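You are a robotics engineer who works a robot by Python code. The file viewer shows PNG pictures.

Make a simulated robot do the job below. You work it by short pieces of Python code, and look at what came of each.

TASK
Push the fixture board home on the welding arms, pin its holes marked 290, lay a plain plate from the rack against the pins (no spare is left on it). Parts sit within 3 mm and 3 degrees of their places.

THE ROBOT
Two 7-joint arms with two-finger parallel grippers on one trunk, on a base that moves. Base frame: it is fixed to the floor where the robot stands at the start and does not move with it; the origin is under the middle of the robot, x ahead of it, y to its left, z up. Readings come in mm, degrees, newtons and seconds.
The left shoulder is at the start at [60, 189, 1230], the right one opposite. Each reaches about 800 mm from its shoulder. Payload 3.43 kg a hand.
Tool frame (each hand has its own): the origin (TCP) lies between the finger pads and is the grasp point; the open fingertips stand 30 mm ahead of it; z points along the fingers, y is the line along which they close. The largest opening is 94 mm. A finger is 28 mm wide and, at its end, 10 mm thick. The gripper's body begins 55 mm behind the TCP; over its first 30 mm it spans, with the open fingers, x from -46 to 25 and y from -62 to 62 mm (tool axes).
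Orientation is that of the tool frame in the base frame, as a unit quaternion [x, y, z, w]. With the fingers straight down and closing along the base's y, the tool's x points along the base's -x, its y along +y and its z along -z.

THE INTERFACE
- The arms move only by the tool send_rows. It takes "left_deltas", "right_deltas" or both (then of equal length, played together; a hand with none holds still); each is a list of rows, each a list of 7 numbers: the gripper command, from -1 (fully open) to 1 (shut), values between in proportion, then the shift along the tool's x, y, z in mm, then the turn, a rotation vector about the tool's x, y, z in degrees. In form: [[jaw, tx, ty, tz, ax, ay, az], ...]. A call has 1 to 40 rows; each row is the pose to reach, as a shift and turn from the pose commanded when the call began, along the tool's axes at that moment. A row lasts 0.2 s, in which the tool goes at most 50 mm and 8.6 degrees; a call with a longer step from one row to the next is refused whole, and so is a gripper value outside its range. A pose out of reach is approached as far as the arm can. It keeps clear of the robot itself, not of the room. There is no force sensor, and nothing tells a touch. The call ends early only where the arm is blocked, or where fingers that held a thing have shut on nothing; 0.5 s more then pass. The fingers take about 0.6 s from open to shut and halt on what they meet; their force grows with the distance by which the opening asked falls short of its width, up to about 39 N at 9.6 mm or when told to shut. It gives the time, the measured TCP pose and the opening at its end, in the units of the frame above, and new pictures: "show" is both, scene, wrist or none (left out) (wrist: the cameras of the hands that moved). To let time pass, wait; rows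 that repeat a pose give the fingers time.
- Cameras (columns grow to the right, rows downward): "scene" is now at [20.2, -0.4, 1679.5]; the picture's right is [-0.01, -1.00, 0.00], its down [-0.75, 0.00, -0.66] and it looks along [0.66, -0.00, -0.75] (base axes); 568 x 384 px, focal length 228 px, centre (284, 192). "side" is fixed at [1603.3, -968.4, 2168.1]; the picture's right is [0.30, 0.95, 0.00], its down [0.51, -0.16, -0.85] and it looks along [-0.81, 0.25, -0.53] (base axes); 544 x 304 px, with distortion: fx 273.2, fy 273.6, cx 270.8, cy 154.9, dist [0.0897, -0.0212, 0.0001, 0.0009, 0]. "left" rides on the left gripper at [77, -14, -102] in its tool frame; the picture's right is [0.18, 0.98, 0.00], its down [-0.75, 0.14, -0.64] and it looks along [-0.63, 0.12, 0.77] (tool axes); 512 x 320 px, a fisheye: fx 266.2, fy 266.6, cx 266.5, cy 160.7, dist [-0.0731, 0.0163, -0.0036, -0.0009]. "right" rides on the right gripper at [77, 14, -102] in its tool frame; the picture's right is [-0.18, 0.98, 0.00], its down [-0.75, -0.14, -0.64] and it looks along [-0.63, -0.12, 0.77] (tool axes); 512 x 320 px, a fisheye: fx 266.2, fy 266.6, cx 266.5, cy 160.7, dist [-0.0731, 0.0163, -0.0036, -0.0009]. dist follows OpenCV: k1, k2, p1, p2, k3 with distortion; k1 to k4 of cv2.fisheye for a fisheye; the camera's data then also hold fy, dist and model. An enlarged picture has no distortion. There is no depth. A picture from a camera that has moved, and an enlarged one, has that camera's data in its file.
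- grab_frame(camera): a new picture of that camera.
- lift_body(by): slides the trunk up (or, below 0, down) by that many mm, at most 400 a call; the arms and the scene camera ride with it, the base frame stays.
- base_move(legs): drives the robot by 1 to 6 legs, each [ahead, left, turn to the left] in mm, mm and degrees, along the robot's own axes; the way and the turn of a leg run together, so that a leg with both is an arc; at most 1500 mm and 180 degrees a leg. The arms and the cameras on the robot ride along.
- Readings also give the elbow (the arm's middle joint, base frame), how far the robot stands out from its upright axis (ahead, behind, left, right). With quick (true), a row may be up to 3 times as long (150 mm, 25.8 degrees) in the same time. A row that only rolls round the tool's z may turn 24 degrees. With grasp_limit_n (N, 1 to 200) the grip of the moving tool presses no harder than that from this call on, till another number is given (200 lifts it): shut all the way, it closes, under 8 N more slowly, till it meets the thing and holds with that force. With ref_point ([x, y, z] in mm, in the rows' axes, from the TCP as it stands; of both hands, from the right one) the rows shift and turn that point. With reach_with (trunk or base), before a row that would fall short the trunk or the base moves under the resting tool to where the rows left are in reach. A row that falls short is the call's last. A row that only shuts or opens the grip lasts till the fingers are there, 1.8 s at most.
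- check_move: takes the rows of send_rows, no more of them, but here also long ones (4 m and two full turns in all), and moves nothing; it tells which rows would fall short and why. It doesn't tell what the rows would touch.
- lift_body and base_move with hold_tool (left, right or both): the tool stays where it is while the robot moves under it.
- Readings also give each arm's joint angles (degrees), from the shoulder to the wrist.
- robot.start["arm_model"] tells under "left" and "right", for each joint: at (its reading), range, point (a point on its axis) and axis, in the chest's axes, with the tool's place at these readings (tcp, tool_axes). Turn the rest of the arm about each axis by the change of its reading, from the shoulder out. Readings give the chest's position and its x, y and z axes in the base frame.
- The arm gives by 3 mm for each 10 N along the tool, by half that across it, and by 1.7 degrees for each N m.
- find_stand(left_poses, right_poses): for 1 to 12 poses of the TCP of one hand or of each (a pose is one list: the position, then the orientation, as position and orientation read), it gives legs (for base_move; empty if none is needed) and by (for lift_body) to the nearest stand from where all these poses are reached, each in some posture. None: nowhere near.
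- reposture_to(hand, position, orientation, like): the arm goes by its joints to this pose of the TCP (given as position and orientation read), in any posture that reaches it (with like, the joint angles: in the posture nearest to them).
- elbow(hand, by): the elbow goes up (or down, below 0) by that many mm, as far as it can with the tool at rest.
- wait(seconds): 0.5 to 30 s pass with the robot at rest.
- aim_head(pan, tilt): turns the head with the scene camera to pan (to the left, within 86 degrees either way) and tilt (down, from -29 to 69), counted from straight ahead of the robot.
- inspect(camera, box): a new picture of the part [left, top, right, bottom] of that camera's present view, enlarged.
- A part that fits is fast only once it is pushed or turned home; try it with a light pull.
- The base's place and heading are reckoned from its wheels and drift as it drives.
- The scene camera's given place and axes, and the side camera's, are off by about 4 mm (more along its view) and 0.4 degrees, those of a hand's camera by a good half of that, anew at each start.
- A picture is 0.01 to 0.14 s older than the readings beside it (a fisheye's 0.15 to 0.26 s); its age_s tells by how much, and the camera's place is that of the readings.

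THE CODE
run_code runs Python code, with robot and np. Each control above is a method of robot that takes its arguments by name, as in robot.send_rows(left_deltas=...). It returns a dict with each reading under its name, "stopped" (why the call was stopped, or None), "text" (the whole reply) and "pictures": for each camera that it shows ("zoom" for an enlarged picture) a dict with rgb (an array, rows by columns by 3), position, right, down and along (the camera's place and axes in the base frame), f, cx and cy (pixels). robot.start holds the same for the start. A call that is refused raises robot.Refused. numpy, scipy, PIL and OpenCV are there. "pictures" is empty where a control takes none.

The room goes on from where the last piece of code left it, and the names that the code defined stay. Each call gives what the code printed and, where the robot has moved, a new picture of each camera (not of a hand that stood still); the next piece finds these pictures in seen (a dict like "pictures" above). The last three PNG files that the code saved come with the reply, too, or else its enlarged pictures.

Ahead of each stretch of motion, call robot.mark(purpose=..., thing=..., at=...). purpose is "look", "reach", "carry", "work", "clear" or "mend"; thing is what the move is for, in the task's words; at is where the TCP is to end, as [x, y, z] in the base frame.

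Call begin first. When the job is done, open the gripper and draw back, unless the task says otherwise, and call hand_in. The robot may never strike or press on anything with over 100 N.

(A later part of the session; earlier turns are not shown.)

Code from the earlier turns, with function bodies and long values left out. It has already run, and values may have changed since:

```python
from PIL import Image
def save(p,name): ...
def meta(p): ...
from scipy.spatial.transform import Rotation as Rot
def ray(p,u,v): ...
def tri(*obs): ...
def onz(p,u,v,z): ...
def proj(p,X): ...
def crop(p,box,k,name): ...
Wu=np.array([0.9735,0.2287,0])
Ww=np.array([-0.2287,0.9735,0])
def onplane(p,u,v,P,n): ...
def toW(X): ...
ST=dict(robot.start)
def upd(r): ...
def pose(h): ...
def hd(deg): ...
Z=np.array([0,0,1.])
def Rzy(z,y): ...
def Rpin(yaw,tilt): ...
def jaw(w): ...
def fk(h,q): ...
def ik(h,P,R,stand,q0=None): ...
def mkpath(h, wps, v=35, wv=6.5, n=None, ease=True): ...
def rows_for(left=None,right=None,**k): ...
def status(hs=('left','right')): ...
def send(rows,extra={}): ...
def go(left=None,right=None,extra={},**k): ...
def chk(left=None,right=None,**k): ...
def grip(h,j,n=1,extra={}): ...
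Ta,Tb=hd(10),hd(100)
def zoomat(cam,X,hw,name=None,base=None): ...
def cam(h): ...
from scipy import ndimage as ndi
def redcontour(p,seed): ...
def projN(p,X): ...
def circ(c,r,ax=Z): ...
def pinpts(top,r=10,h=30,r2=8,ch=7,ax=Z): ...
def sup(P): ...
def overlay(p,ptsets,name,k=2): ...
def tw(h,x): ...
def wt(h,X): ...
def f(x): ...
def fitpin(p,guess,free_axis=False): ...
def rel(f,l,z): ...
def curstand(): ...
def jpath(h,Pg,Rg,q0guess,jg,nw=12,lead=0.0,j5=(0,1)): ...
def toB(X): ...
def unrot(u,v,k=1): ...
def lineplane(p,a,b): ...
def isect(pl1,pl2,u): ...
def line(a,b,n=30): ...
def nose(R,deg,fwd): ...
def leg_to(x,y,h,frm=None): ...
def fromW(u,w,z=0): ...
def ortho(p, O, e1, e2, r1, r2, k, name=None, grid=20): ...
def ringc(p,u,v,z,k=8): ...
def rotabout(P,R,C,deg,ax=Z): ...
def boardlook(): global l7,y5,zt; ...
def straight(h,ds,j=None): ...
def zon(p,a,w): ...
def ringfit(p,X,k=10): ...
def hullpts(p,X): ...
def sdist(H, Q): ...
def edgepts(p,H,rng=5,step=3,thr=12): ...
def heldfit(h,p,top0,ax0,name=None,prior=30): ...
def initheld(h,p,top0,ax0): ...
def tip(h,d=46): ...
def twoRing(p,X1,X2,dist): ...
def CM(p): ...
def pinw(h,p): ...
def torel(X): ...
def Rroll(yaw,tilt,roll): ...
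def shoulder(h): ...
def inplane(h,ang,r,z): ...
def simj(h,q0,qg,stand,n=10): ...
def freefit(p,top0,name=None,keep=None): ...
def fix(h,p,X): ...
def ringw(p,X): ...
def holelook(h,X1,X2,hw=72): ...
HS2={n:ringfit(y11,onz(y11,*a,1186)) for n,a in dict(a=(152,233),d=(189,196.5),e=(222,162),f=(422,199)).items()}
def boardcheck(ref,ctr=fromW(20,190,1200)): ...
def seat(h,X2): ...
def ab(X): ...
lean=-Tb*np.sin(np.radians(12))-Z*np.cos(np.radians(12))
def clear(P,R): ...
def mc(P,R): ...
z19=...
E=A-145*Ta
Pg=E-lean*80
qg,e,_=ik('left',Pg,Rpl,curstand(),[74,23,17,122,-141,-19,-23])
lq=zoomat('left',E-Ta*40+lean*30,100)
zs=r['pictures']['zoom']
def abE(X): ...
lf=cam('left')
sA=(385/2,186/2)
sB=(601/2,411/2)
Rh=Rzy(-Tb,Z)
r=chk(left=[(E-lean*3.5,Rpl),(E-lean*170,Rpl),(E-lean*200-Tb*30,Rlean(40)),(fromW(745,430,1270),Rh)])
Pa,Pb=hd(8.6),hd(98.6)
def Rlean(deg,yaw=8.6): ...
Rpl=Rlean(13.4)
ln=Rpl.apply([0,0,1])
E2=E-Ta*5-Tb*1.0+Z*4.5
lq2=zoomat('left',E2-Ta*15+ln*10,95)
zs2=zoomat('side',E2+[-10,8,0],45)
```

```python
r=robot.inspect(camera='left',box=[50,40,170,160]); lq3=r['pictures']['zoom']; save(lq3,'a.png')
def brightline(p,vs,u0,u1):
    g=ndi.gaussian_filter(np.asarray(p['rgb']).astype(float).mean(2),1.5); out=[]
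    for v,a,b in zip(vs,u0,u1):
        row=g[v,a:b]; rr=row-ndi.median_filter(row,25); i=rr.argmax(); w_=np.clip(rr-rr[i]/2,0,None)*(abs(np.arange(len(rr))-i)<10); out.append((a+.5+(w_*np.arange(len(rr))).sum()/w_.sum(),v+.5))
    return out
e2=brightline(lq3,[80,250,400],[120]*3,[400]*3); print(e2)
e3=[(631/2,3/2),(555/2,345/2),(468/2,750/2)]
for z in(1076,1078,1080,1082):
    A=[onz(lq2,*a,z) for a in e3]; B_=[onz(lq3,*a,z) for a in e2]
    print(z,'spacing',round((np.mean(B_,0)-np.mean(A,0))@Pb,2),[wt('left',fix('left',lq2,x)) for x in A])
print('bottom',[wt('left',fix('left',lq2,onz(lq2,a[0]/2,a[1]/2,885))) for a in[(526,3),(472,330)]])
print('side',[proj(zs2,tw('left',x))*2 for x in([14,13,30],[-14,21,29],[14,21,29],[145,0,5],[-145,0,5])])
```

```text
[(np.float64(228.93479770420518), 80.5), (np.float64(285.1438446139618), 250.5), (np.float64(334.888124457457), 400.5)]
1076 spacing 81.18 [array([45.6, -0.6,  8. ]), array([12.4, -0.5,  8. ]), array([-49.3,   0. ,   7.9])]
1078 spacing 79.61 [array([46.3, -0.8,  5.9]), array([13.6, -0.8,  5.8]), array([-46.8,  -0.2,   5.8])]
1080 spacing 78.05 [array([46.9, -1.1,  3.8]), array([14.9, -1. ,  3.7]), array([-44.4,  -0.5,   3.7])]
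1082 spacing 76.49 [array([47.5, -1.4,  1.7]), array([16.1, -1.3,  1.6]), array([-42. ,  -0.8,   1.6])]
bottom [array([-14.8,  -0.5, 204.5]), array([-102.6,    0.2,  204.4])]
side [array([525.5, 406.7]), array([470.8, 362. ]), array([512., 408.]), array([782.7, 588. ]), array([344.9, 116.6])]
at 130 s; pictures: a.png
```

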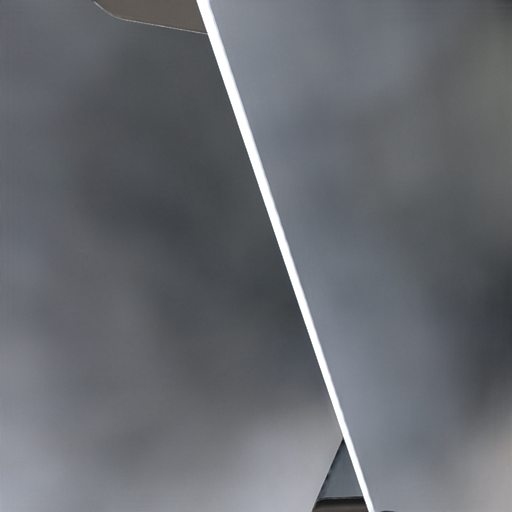

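```python
send({'left':[[jaw(16),0,-1.0,1.6,0,0,0],[jaw(14),0,-1.5,2.8,0,0,0],[1.0,0,-1.5,2.8,0,0,0]]})
lq4=zoomat('left',tw('left',[10,0,10]),45); Image.fromarray(lq4['rgb']).resize((1024,1024),Image.BICUBIC).save('a.png')
zs3=zoomat('side',E2+[-10,8,0],45); Image.fromarray(zs3['rgb']).resize((1088,614),Image.BICUBIC).save('b.png')
Pl,Rl=pose('left'); ln=Rl.apply([0,0,1])
lw=[(Pl-ln*90,Rl),(Pl-ln*172,Rl),(Pl-ln*205-Tb*35,Rlean(42)),(fromW(745,430,1272),Rlean(92,12))]
rows=rows_for(left=lw,v=32,wv=5); rows['left']=straight('left',[-ln*3])+rows['left']
print(len(rows['left']),robot.check_move(left_deltas=rows['left'])['text'])
for x in rows['left']:
    P=Pl+Rl.apply(x[1:4]); R=Rl*Rot.from_rotvec(np.radians(x[4:])); print(abE(P+R.apply([0,0,203.5])),torel(P+R.apply([-145,0,3])),torel(P+R.apply([0,0,-205])))
```

```text
left [756.0, -307.2, 1084.3] [0.99, 0.072, 0.01, 0.118] w 1.3 q [71.1, 28.3, 30.0, 112.8, -111.7, -14.1, -52.6]
base [247.5, -208.2, -77.5] chest [249.1, -207.9, 1350.9] stopped None t 131.7
27 every row is in reach
[ -6.7 -46.4 889.4] [ 196.2  330.4 1083.9] [ 157.9  478.  1286.5]
[ -6.7 -44.5 897.3] [ 194.3  330.5 1091.7] [ 156.   478.1 1294.3]
[ -6.6 -39.3 918.7] [ 189.1  330.8 1113.2] [ 150.8  478.4 1315.8]
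[ -6.5 -32.8 945.6] [ 182.6  331.2 1140.1] [ 144.3  478.8 1342.6]
[ -6.4 -26.3 972.5] [ 176.1  331.6 1166.9] [ 137.8  479.2 1369.5]
[  -6.2  -18.5 1003. ] [ 168.3  332.1 1197.5] [ 130.   479.7 1400. ]
[  -6.1  -10.5 1034. ] [ 160.3  332.6 1228.5] [ 122.   480.2 1431.1]
[  -6.    -6.7 1053.5] [ 156.5  332.8 1247.9] [ 118.2  480.4 1450.5]
[  -6.4  -22.  1066.1] [ 157.7  332.8 1256.6] [ 104.6  481.5 1455. ]
[  -6.7  -39.  1078.7] [ 160.6  332.8 1264.1] [  92.7  482.6 1457.1]
[  -7.   -56.9 1091.1] [ 164.9  332.7 1270.4] [  82.6  483.5 1456.8]
[  -7.3  -75.2 1103.3] [ 170.1  332.6 1275.3] [  74.   484.4 1454.2]
[  -7.6  -93.7 1115. ] [ 175.9  332.3 1278.9] [  66.6  485.1 1449.2]
[  -8.1 -111.7 1126. ] [ 182.   331.9 1280.9] [  60.2  485.6 1441.6]
[  -8.2 -129.1 1136.5] [ 188.5  331.4 1281.3] [  54.5  485.4 1431.7]
[  -7.9 -146.6 1147.5] [ 196.1  330.6 1281.1] [  50.6  484.4 1420.6]
[  -7.8 -164.4 1159.1] [ 204.9  329.5 1281. ] [  48.6  483.  1408.7]
[  -7.8 -182.2 1171.4] [ 214.7  328.2 1280.8] [  48.5  481.3 1395.9]
[  -8.  -200.1 1184.2] [ 225.5  326.8 1280.6] [  50.4  479.3 1382.4]
[  -8.3 -218.  1197.3] [ 237.2  325.  1280.2] [  54.3  477.  1368.1]
[  -8.7 -235.7 1210.6] [ 249.9  323.1 1279.6] [  60.1  474.4 1353.1]
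[  -9.3 -253.2 1224.1] [ 263.3  321.1 1278.8] [  67.9  471.6 1337.4]
[ -10.  -270.4 1237.6] [ 277.6  318.8 1277.8] [  77.6  468.6 1321. ]
[ -10.8 -287.3 1250.9] [ 292.6  316.3 1276.4] [  89.3  465.2 1304.1]
[ -11.8 -303.7 1264. ] [ 308.3  313.7 1274.7] [ 102.8  461.7 1286.6]
[ -12.7 -316.6 1274.1] [ 321.4  311.5 1273. ] [ 114.9  458.8 1272.2]
[ -13.2 -322.9 1279.1] [ 328.1  310.4 1272.1] [ 121.5  457.2 1264.8]
at 132 s; pictures: scene, left, side, a.png, b.png
```

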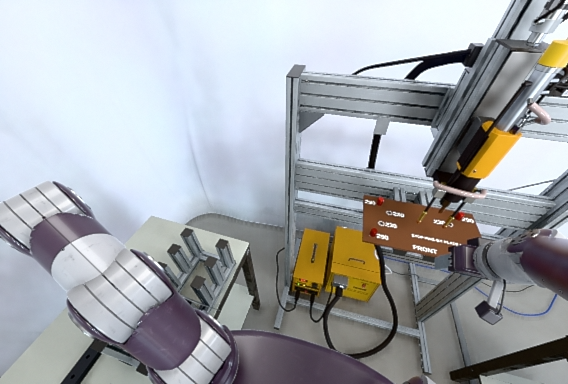

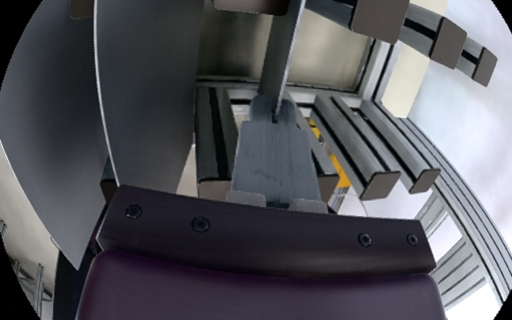

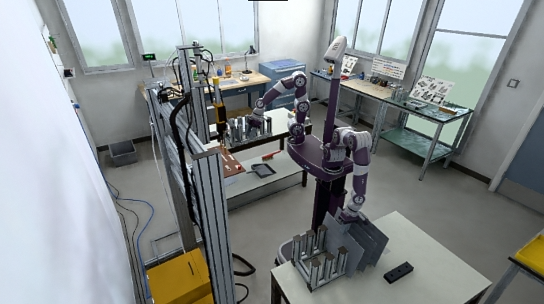

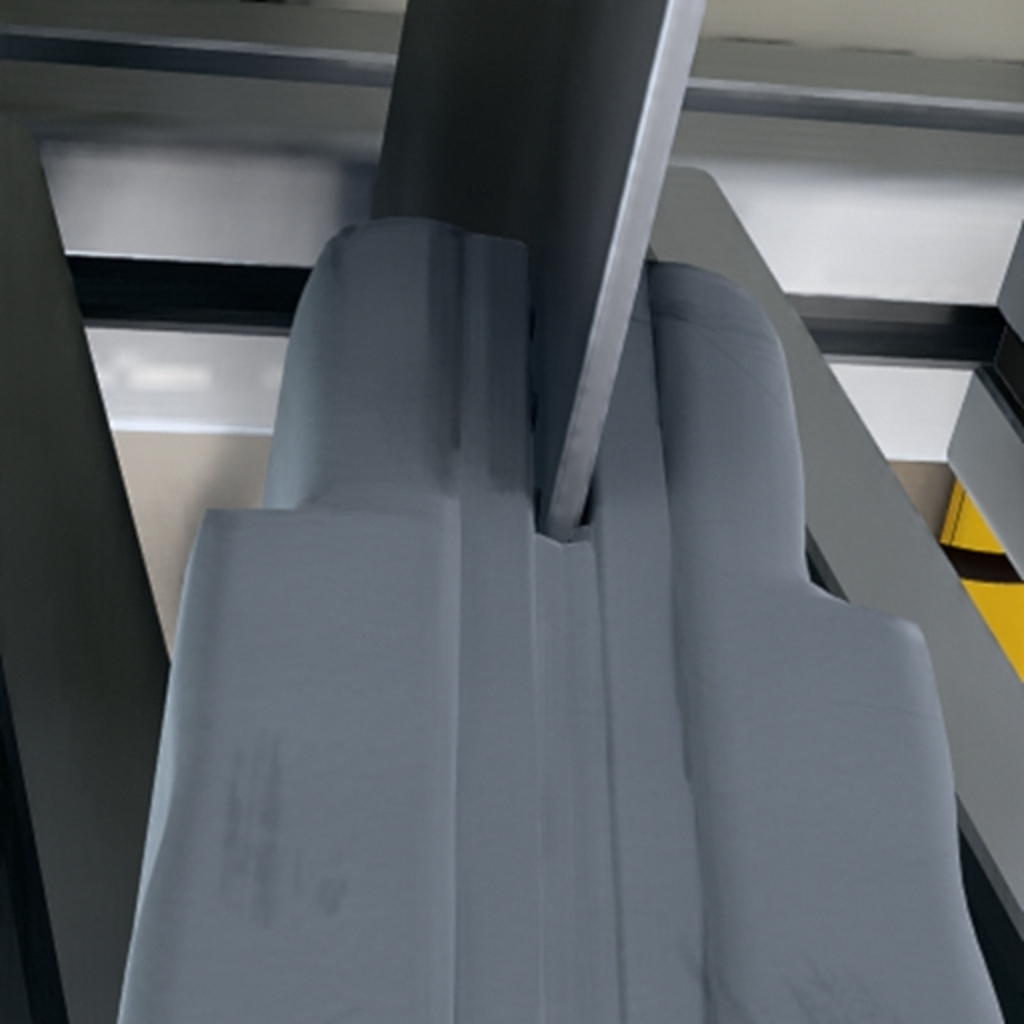

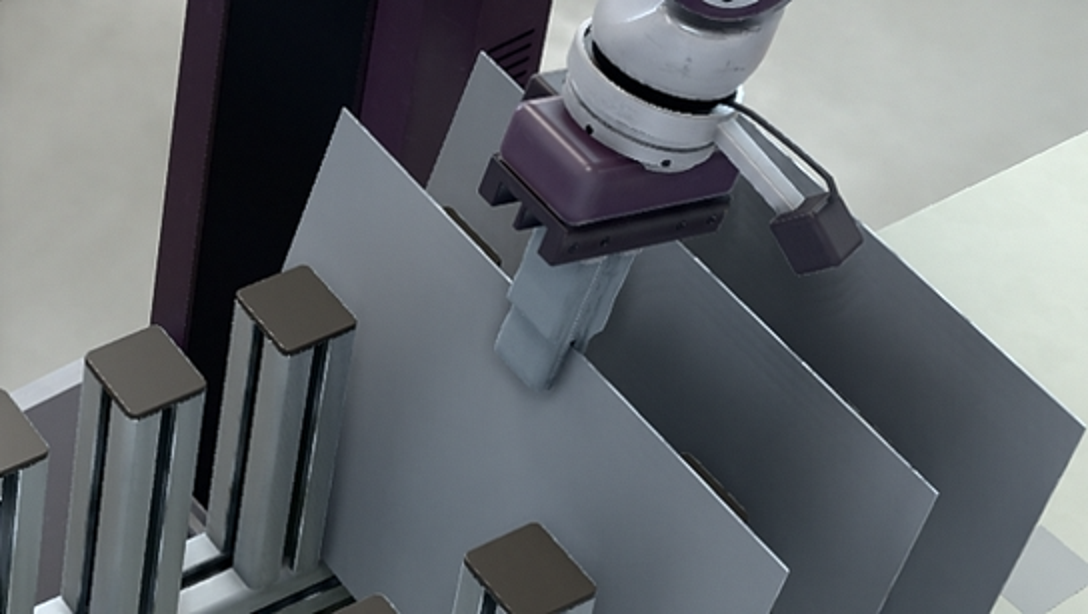

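```python
robot.mark(purpose='carry',thing='plain plate',at=fromW(-20,340,1190).tolist())
off=Rl.apply([0,2.5,0])
lw=[(Pl-ln*90+off,Rl),(Pl-ln*174+off,Rl),(Pl-ln*205-Tb*35,Rlean(42)),(Pl-ln*202-Tb*70,Rlean(60,10))]
rows=rows_for(left=lw,v=32,wv=5); rows['left']=straight('left',[-ln*3])+rows['left']
t=robot.check_move(left_deltas=rows['left'])['text']; print(t)
if 'every row' in t:
    send(rows)
    lq5=zoomat('left',tw('left',[10,0,10]),45,'a.png'); zoomat('side',tw('left',[0,0,80]),50,'b.png')
```

```text
every row is in reach
left [764.2, -329.2, 1278.4] [0.868, 0.075, 0.043, 0.489] w 1.3 q [91.1, 20.2, 8.4, 129.6, -106.0, -62.7, -65.4]
base [247.5, -208.3, -77.5] chest [251.4, -207.5, 1350.7] stopped None t 136.4
at 136 s; pictures: scene, left, side, a.png, b.png
```

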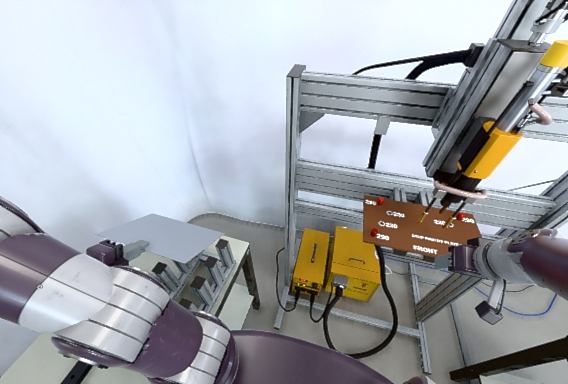

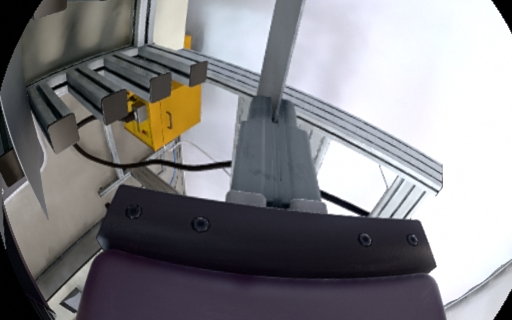

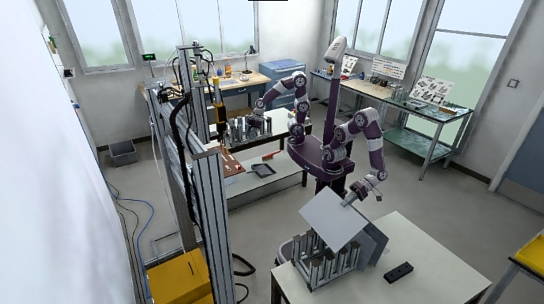

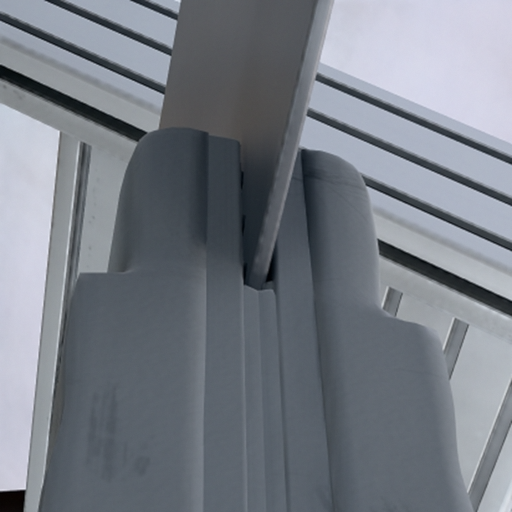

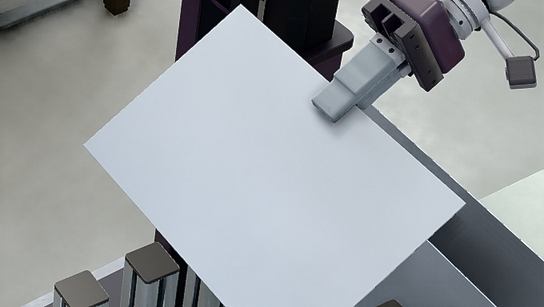

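```python
r=upd(robot.base_move(legs=[leg_to(*fromW(66,950)[:2],-77.3)])); status(); print(toW(ST['robot x, y, heading']))
y15=zoomat('scene',fromW(-15,190,1195),62,'a.png')
HS4={}
for n in 'def':
    try: HS4[n]=ringfit(y15,HS2[n][0]); print(n,toW(HS4[n][0]),HS4[n][1:])
    except Exception as e: print(n,e)
ortho(y15,fromW(0,0,1186),-Wu,Ww,(-190,230),(40,340),3,'b.png');
```

```text
left [499.2, -190.5, 1275.5] [0.863, 0.074, 0.039, 0.498] w 1.3 q [91.7, 20.8, 8.7, 129.3, -105.8, -63.9, -66.1]
right [-222.9, -473.6, 1336.6] [0.612, 0.761, -0.135, 0.168] w 43.6 q [26.2, -11.6, 10.0, 130.8, 22.3, 30.0, -43.6]
base [-20.9, -65.4, -78.0] chest [-13.1, -68.3, 1350.8] stopped None t 138.7
[ 65.1 962.4 -78. ]
d [ 108.9  211.2 1186. ] (np.float64(9.61), np.float64(7.31), 90)
e [  80.   156.2 1186. ] (np.float64(9.6), np.float64(7.36), 87)
f operands could not be broadcast together with shapes (0,) (2,)
at 139 s; pictures: scene, right, left, side, a.png, b.png
```

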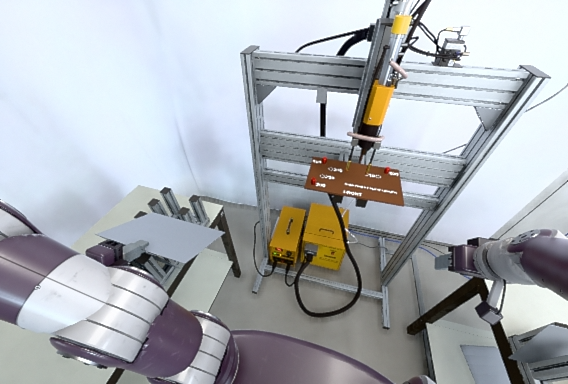

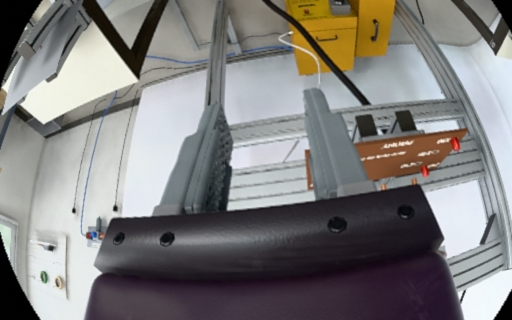

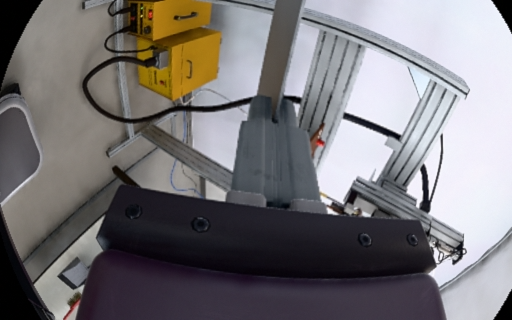

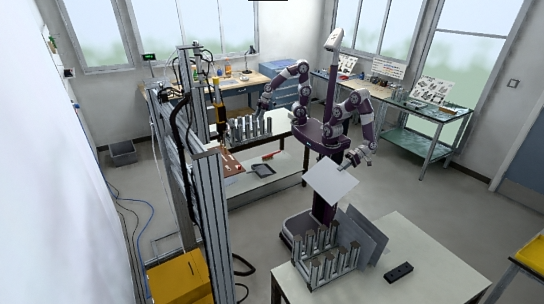

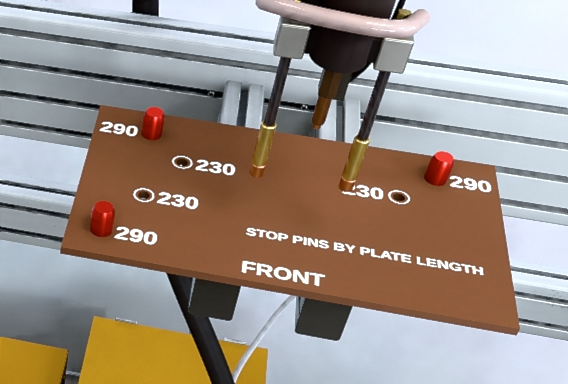

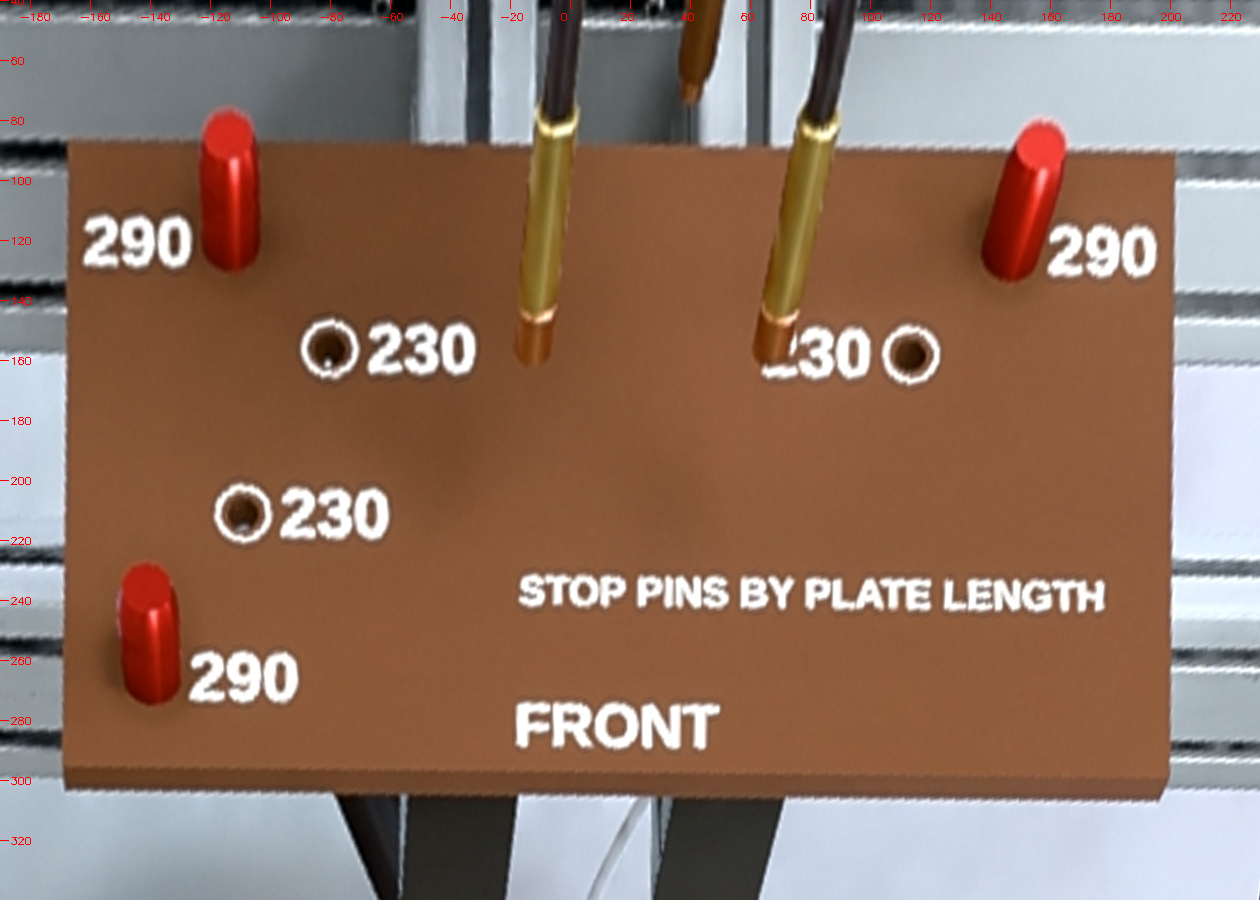

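```python
Rlev=Rlean(90,12.75)
lw=[(fromW(440,530,1275),Rlean(84,12)),(fromW(260,463,1268),Rlev),(fromW(40,463,1250),Rlev),(fromW(-27,460,1228),Rlev)]
r=chk(left=lw,v=30,wv=5)
if 'every row' in r['text']:
    go(left=lw,v=30,wv=5); print(toW(pose('left')[0]),pose('left')[1].as_matrix()*100)
    y16=zoomat('scene',fromW(-15,270,1205),75)
    ortho(y16,fromW(0,0,pose('left')[0][2]+1),-Wu,Ww,(-190,230),(200,490),3,'a.png')
    lq6=zoomat('left',tw('left',[0,0,120]),70); Image.fromarray(lq6['rgb']).rotate(90).resize((1024,1024),Image.BICUBIC).save('b.png')
    zs4=zoomat('side',fromW(20,330,1200),50,'c.png')
```

```text
29 rows: every row is in reach
left [-1.5, -574.1, 1228.9] [0.704, 0.072, 0.075, 0.702] w 1.3 q [-49.9, 47.7, 19.2, 102.1, 50.1, -82.9, -98.5]
base [-20.9, -65.3, -78.0] chest [-20.2, -68.2, 1352.0] stopped None t 145.0
[ -32.4  462.8 1228.9] [[ 97.8  -0.4  20.7]
 [ 20.7  -0.3 -97.8]
 [  0.5 100.   -0.2]]
at 145 s; pictures: scene, right, left, side, a.png, b.png, c.png
```

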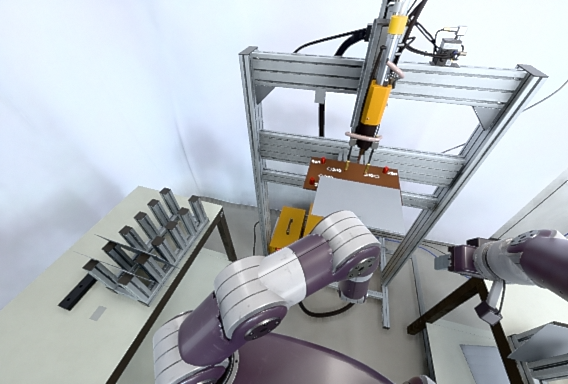

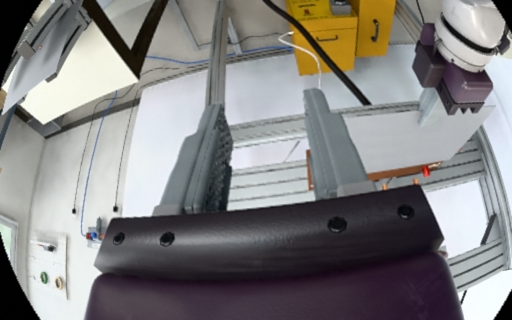

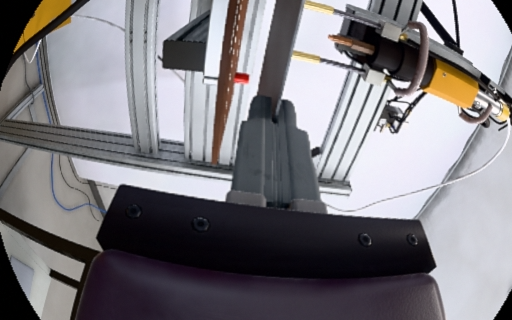

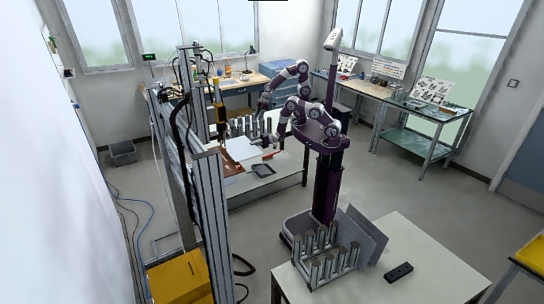

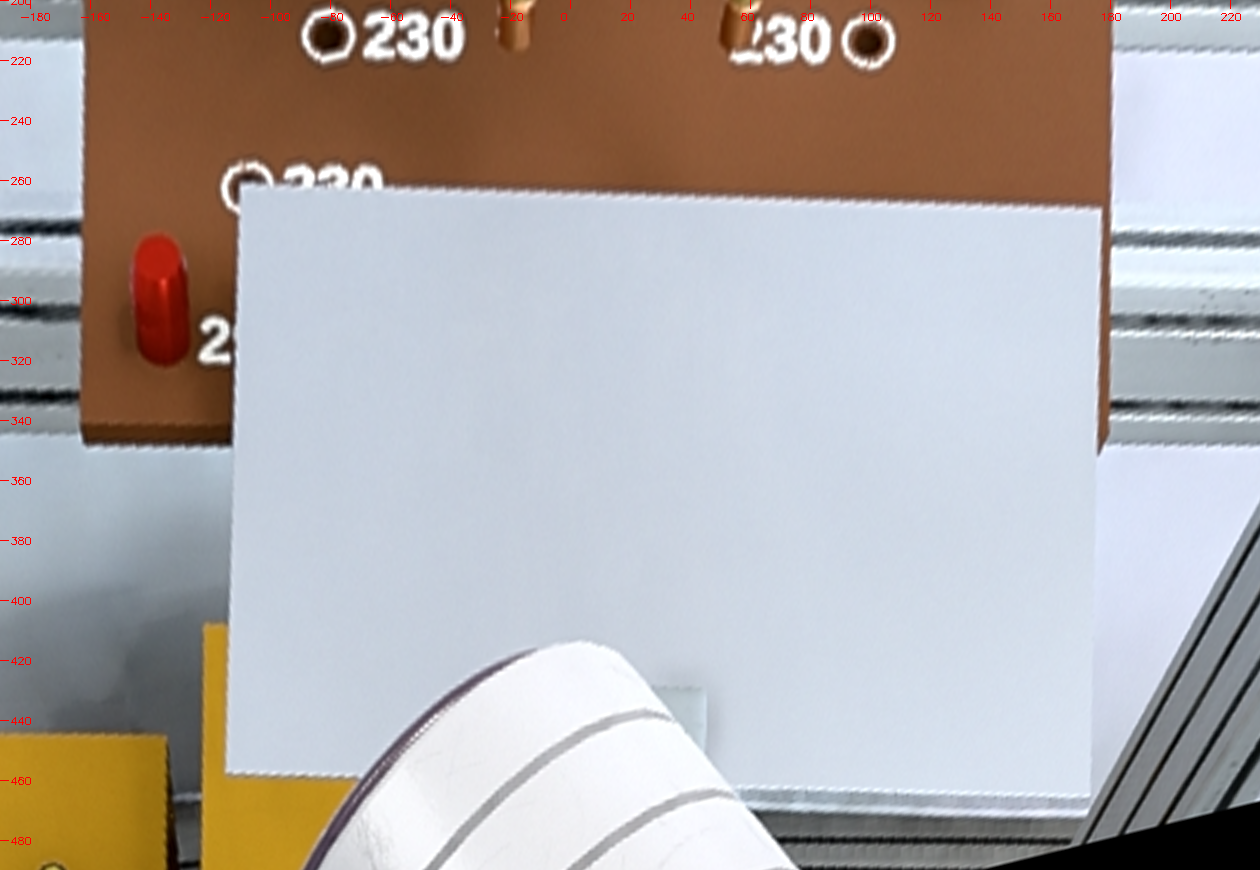

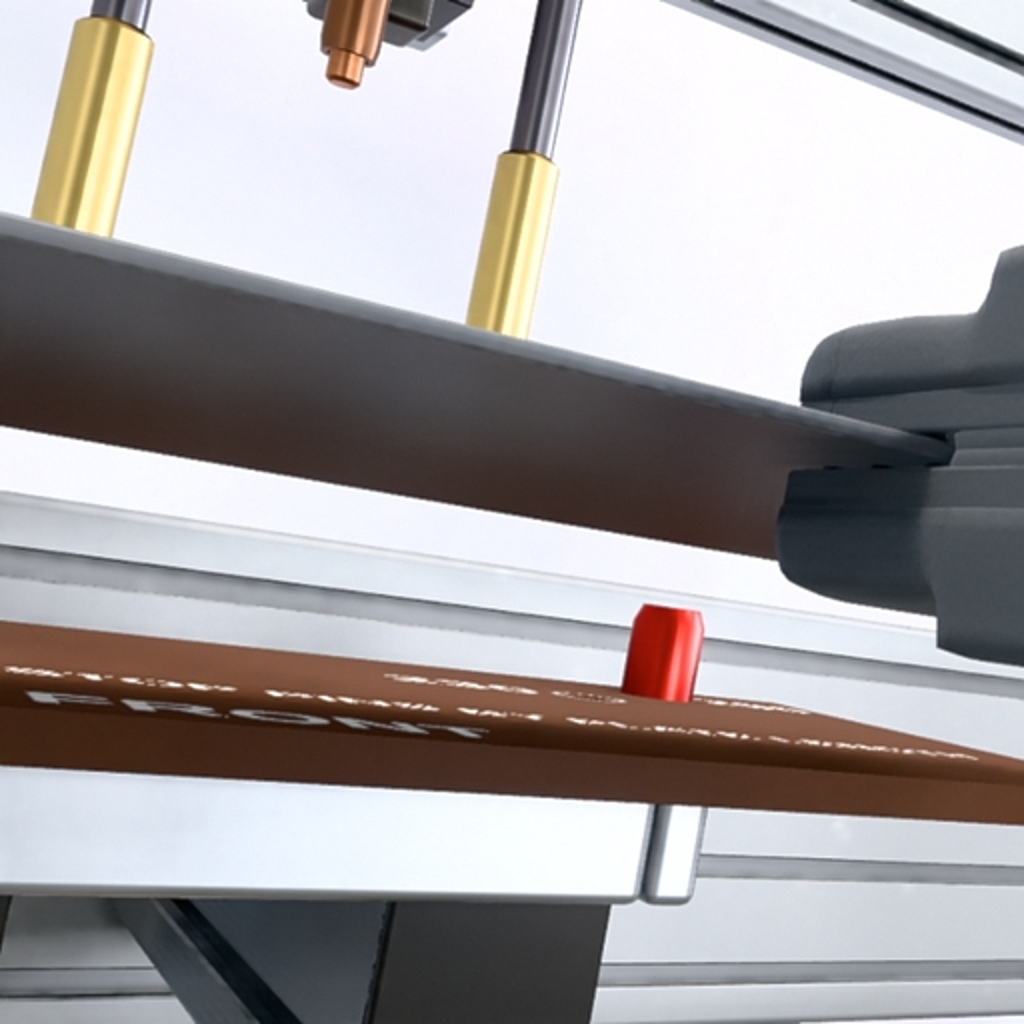

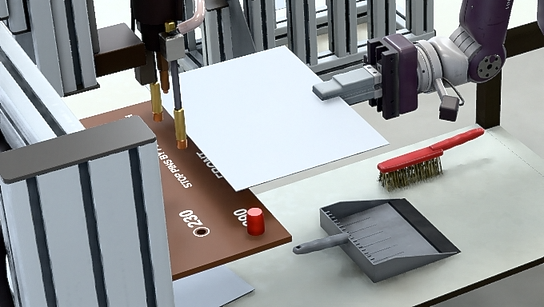

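```python
def unrotL(u,v,k=2): return (512-v/k,u/k)
print('cam',toW(lq6['position']))
print('plate back',[toW(onplane(lq6,*unrotL(*a),fromW(0,w),Ww)) for a,w in[((3,426),261),((775,558),265)]])
print('plate front',[toW(onplane(lq6,*unrotL(*a),fromW(0,w),Ww)) for a,w in[((3,236),459.5),((790,424),460.5)]])
print('board front bottom',[toW(onplane(lq6,*unrotL(*a),fromW(0,w),Ww)) for a,w in[((3,766),296.5),((1020,823),298.5)]])
print('board back top',[toW(onplane(lq6,*unrotL(*a),fromW(0,w),Ww)) for a,w in[((3,620),89),((770,699),91)]])
print('rail gap',toW(onplane(lq6,*unrotL(648,860),fromW(0,272),Ww)))
# ring positions under the present load
for n in 'e': print(toW(ringfit(y16,HS4[n][0])[0]))
print(toW(ringfit(y16,fromW(-113.5,158,1186))[0]))
```

```text
cam [  46.8  563.5 1215.5]
plate back [array([  23.5,  261. , 1229.5]), array([-105.8,  265. , 1229.9])]
plate front [array([  40.6,  459.5, 1230.2]), array([  -5.3,  460.5, 1230. ])]
board front bottom [array([  17.8,  296.5, 1182.5]), array([-152.7,  298.5, 1183.7])]
board back top [array([   1.7,   89. , 1191.4]), array([-201.5,   91. , 1193.2])]
rail gap [ -87.   272.  1169.2]
[  80.   156.6 1186. ]
[-113.6  158.6 1186. ]
at 145 s; pictures: none, as the robot has not moved
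```

```python
Pl,Rl=pose('left'); _,R2=rotabout(Pl,Rl,Pl,1.0)
go(left=[(Pl-Ww*35-Z*20+Wu*2,R2),(Pl-Ww*114-Z*33+Wu*7,R2)],v=18)
def platelook():
    global y16,lq6
    Pl,Rl=pose('left'); print(toW(Pl),(Rl.as_matrix()[2]*57.3)[[0,2]])
    y16=zoomat('scene',fromW(-15,210,1190),62)
    ortho(y16,fromW(0,0,1188),-Wu,Ww,(-190,230),(70,370),3,'a.png')
    lq6=zoomat('left',tw('left',[20,0,45]),60); Image.fromarray(lq6['rgb']).rotate(90).resize((1024,1024),Image.BICUBIC).point(lambda v:255*(v/255)**0.75).save('b.png')
platelook(); zs4=zoomat('side',fromW(60,270,1190),45,'c.png')
```

```text
left [34.5, -682.6, 1197.2] [0.702, 0.084, 0.084, 0.702] w 1.3 q [-38.1, 62.3, 12.9, 81.7, 41.7, -72.6, -105.0]
base [-20.9, -65.3, -78.0] chest [-20.2, -69.6, 1351.7] stopped None t 147.9
[ -22.1  348.9 1197.2] [0. 0.]
at 148 s; pictures: scene, left, side, a.png, b.png, c.png
```

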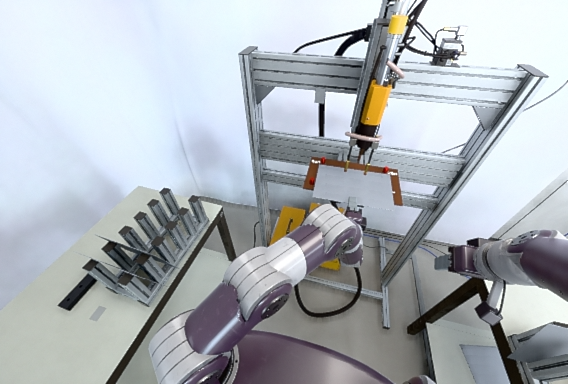

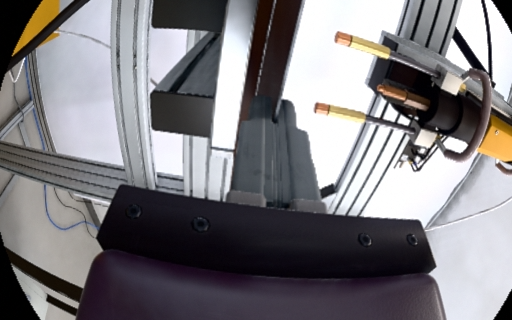

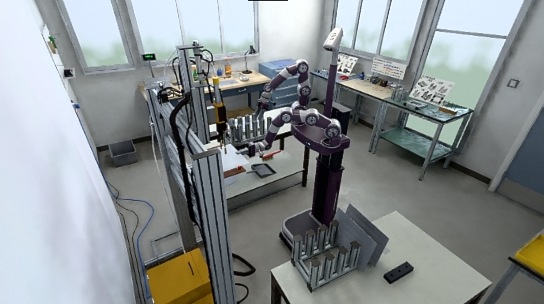

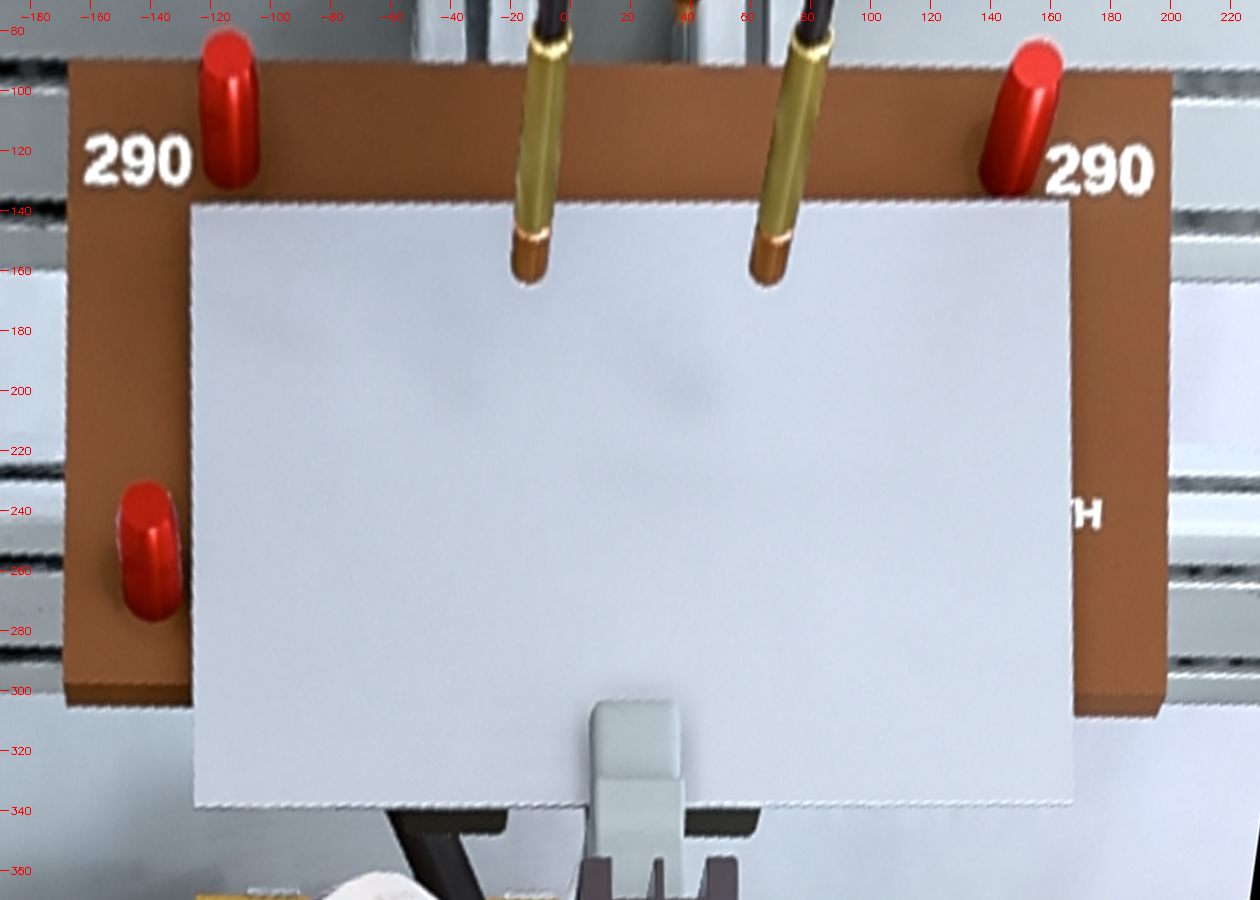

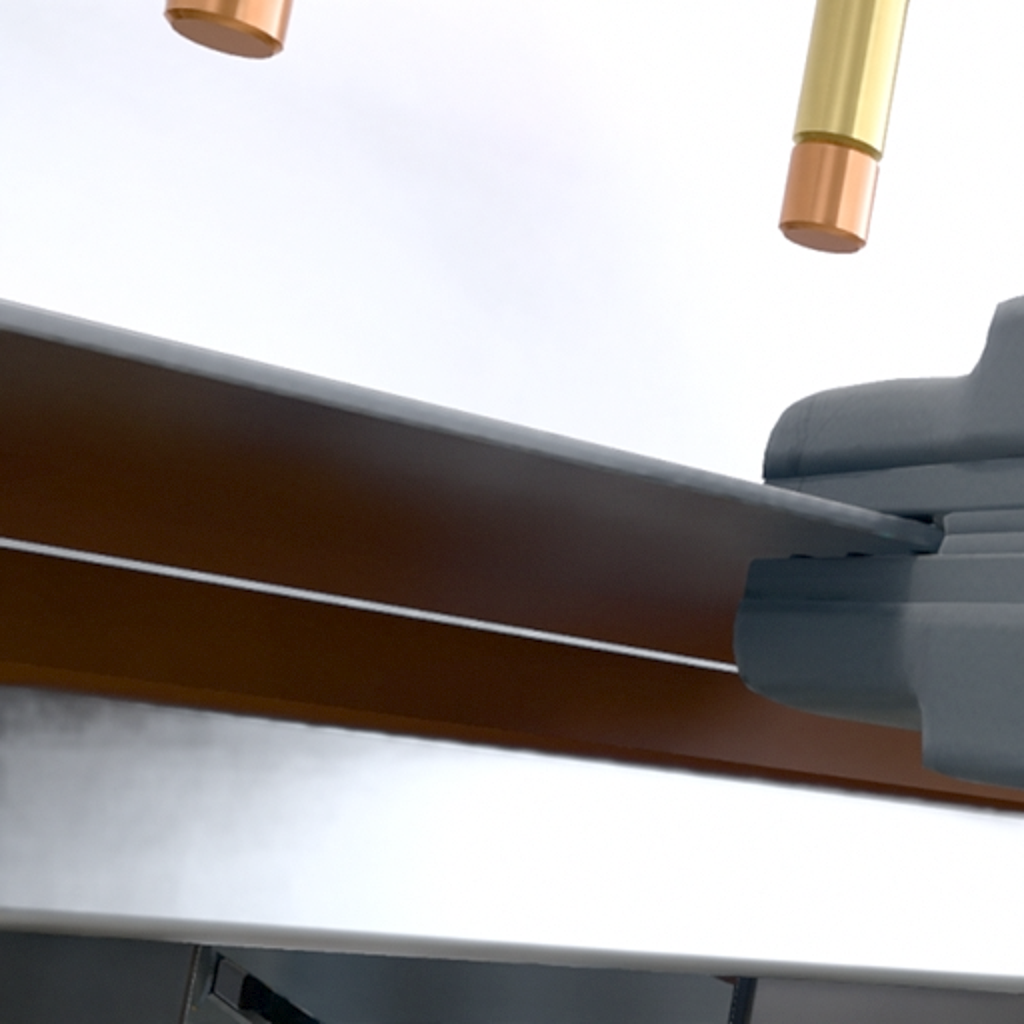

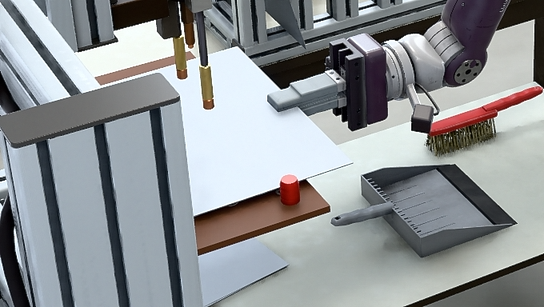

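```python
pf=[toW(onplane(lq6,*unrotL(*a),fromW(0,w),Ww)) for a,w in[((3,328),345.5),((750,505),345.5)]]
pb=[toW(onplane(lq6,*unrotL(*a),fromW(0,w),Ww)) for a,w in[((3,538),145.5),((730,662),145.5)]]
bt=[toW(onplane(lq6,*unrotL(*a),fromW(0,w),Ww)) for a,w in[((3,549),297),((730,671),297.5)]]
print(pf,pb,bt)
gap=np.mean([x[2] for x in pf])-np.mean([x[2] for x in bt]); print('gap',gap)
Pl,Rl=pose('left'); _,R2=rotabout(Pl,Rl,Pl,-0.65)
if 4<gap<10:
    go(left=[(Pl-Z*(gap-0.7)-Ww*6+Wu*2,R2)],n=4)
    platelook()
```

```text
[array([  42.8,  345.5, 1195.9]), array([   3.4,  345.5, 1195.9])] [array([  18.5,  145.5, 1196.5]), array([ -91.6,  145.5, 1197.2])] [array([  35.4,  297. , 1187.8]), array([ -19.9,  297.5, 1188.1])]
gap 7.9897810449811
left [38.8, -686.7, 1189.7] [0.701, 0.078, 0.081, 0.704] w 1.3 q [-37.1, 63.5, 13.0, 80.7, 40.0, -72.5, -104.6]
base [-20.9, -65.3, -78.0] chest [-20.2, -69.5, 1351.7] stopped None t 149.0
[ -18.9  343.9 1189.7] [0.2 0.3]
at 149 s; pictures: scene, left, side, a.png, b.png
```

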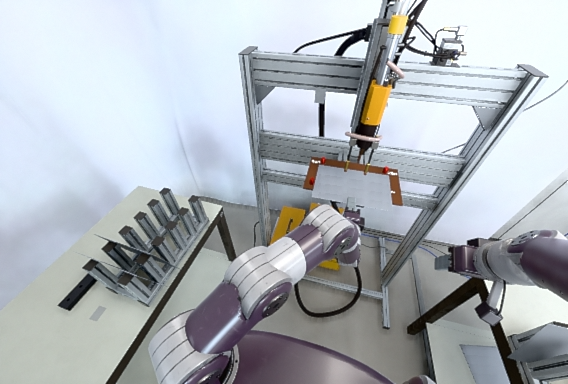

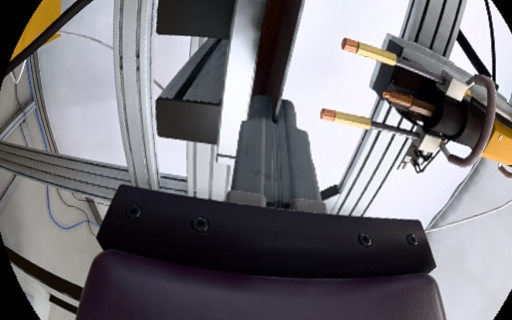

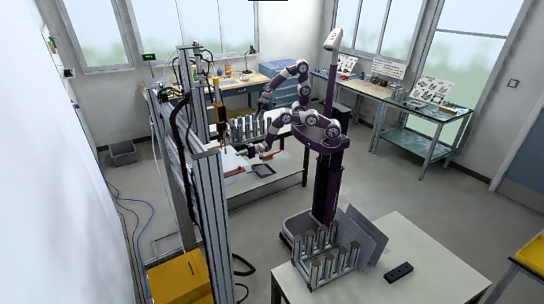

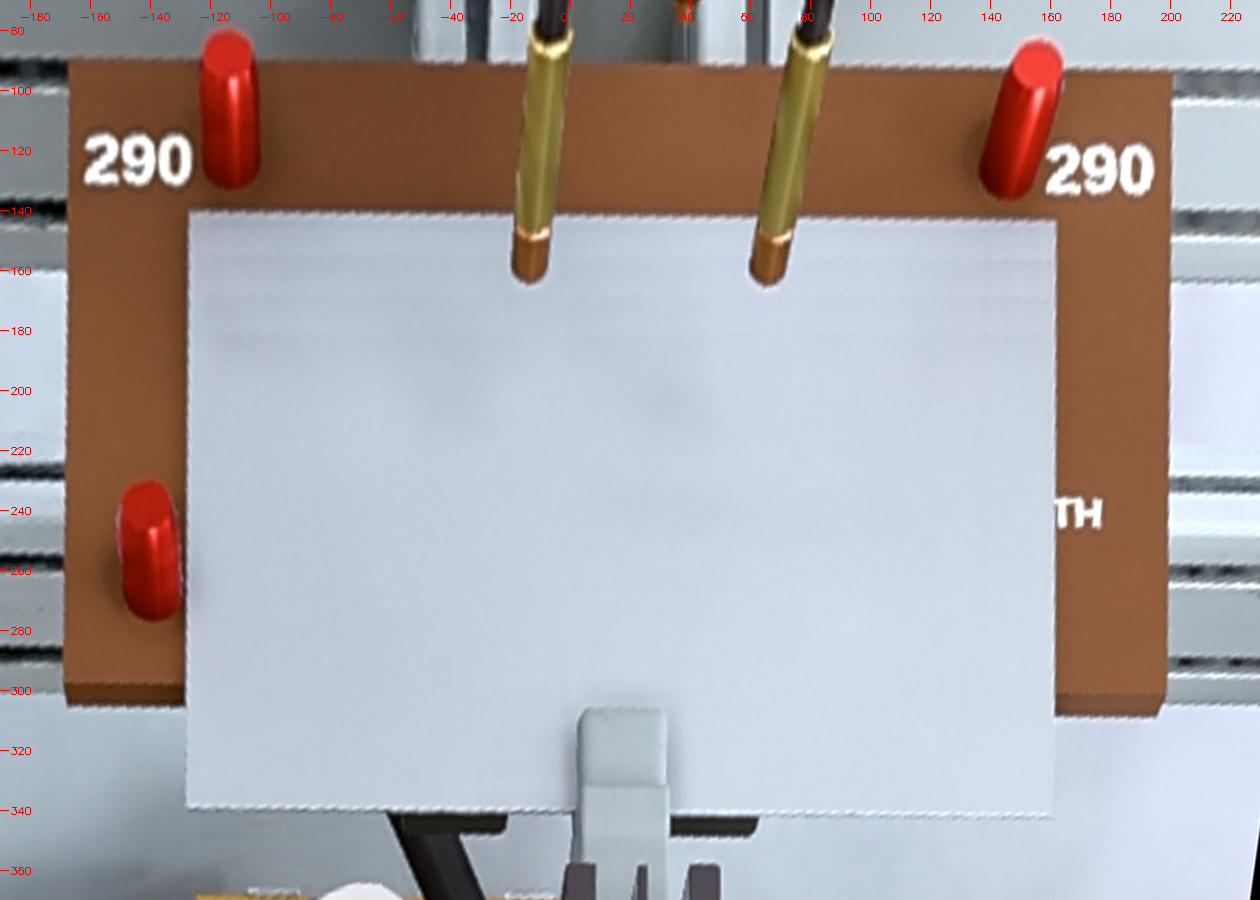

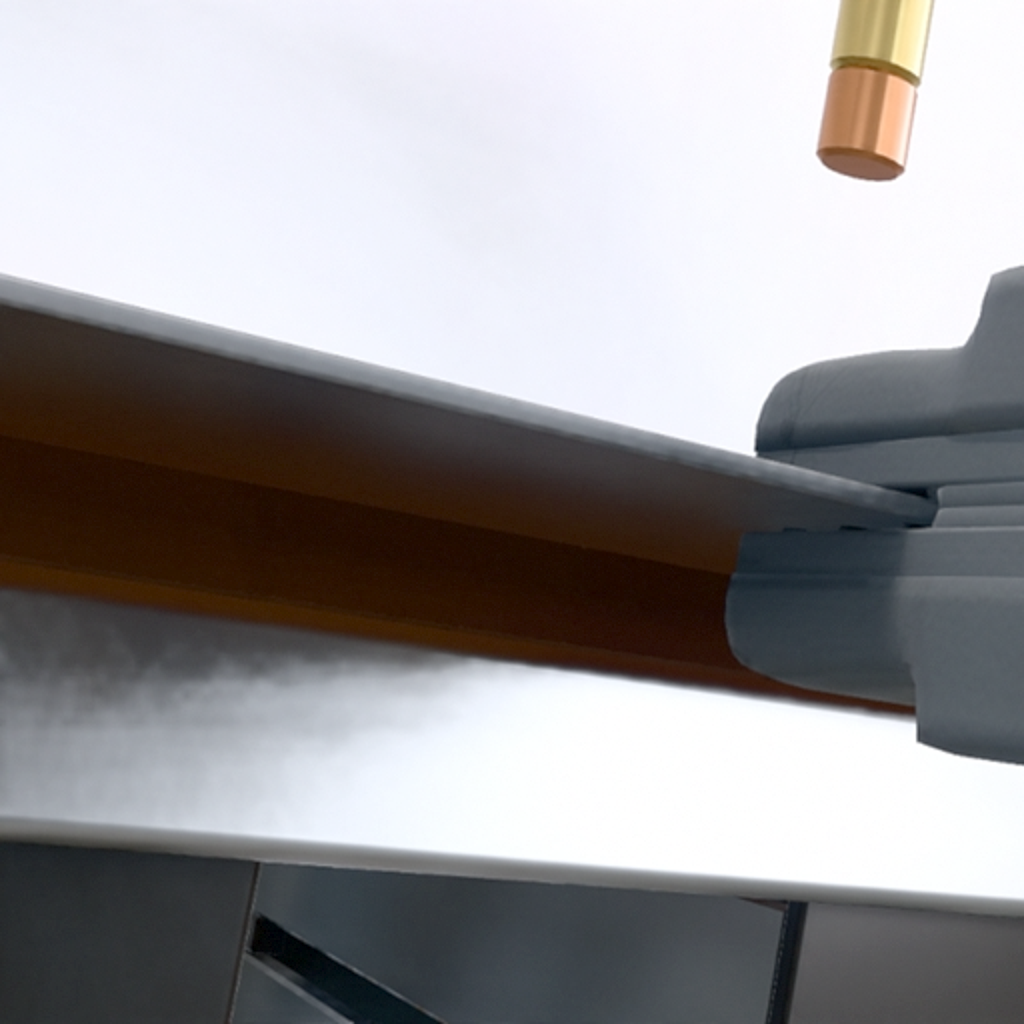

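```python
robot.mark(purpose='work',thing='plain plate',at=(pose('left')[0]-Ww*11+Wu*2).tolist())
send({'left':straight('left',[-Ww*3.5+Wu*.8,-Ww*7.5+Wu*1.5,-Ww*10.5+Wu*1.9,-Ww*12.5+Wu*2])})
platelook()
def pinzooms(name):
    ims=[]
    for u,w in((113,122),(-146,125),(139,266)):
        p=zoomat('scene',fromW(u,w,1190),47); ims.append(ortho(p,fromW(u,w,1188),-Wu,Ww,(-25,25),(-25,30),9))
    Image.fromarray(np.hstack(ims)).save(name)
pinzooms('c.png')
```

```text
left [42.0, -698.1, 1188.9] [0.701, 0.08, 0.083, 0.703] w 1.3 q [-36.2, 64.9, 12.1, 78.5, 39.7, -70.9, -105.5]
base [-21.0, -65.2, -78.0] chest [-20.7, -69.0, 1352.6] stopped None t 150.1
[ -18.4  332.1 1188.9] [0.2 0.2]
at 150 s; pictures: scene, left, side, a.png, b.png, c.png
```

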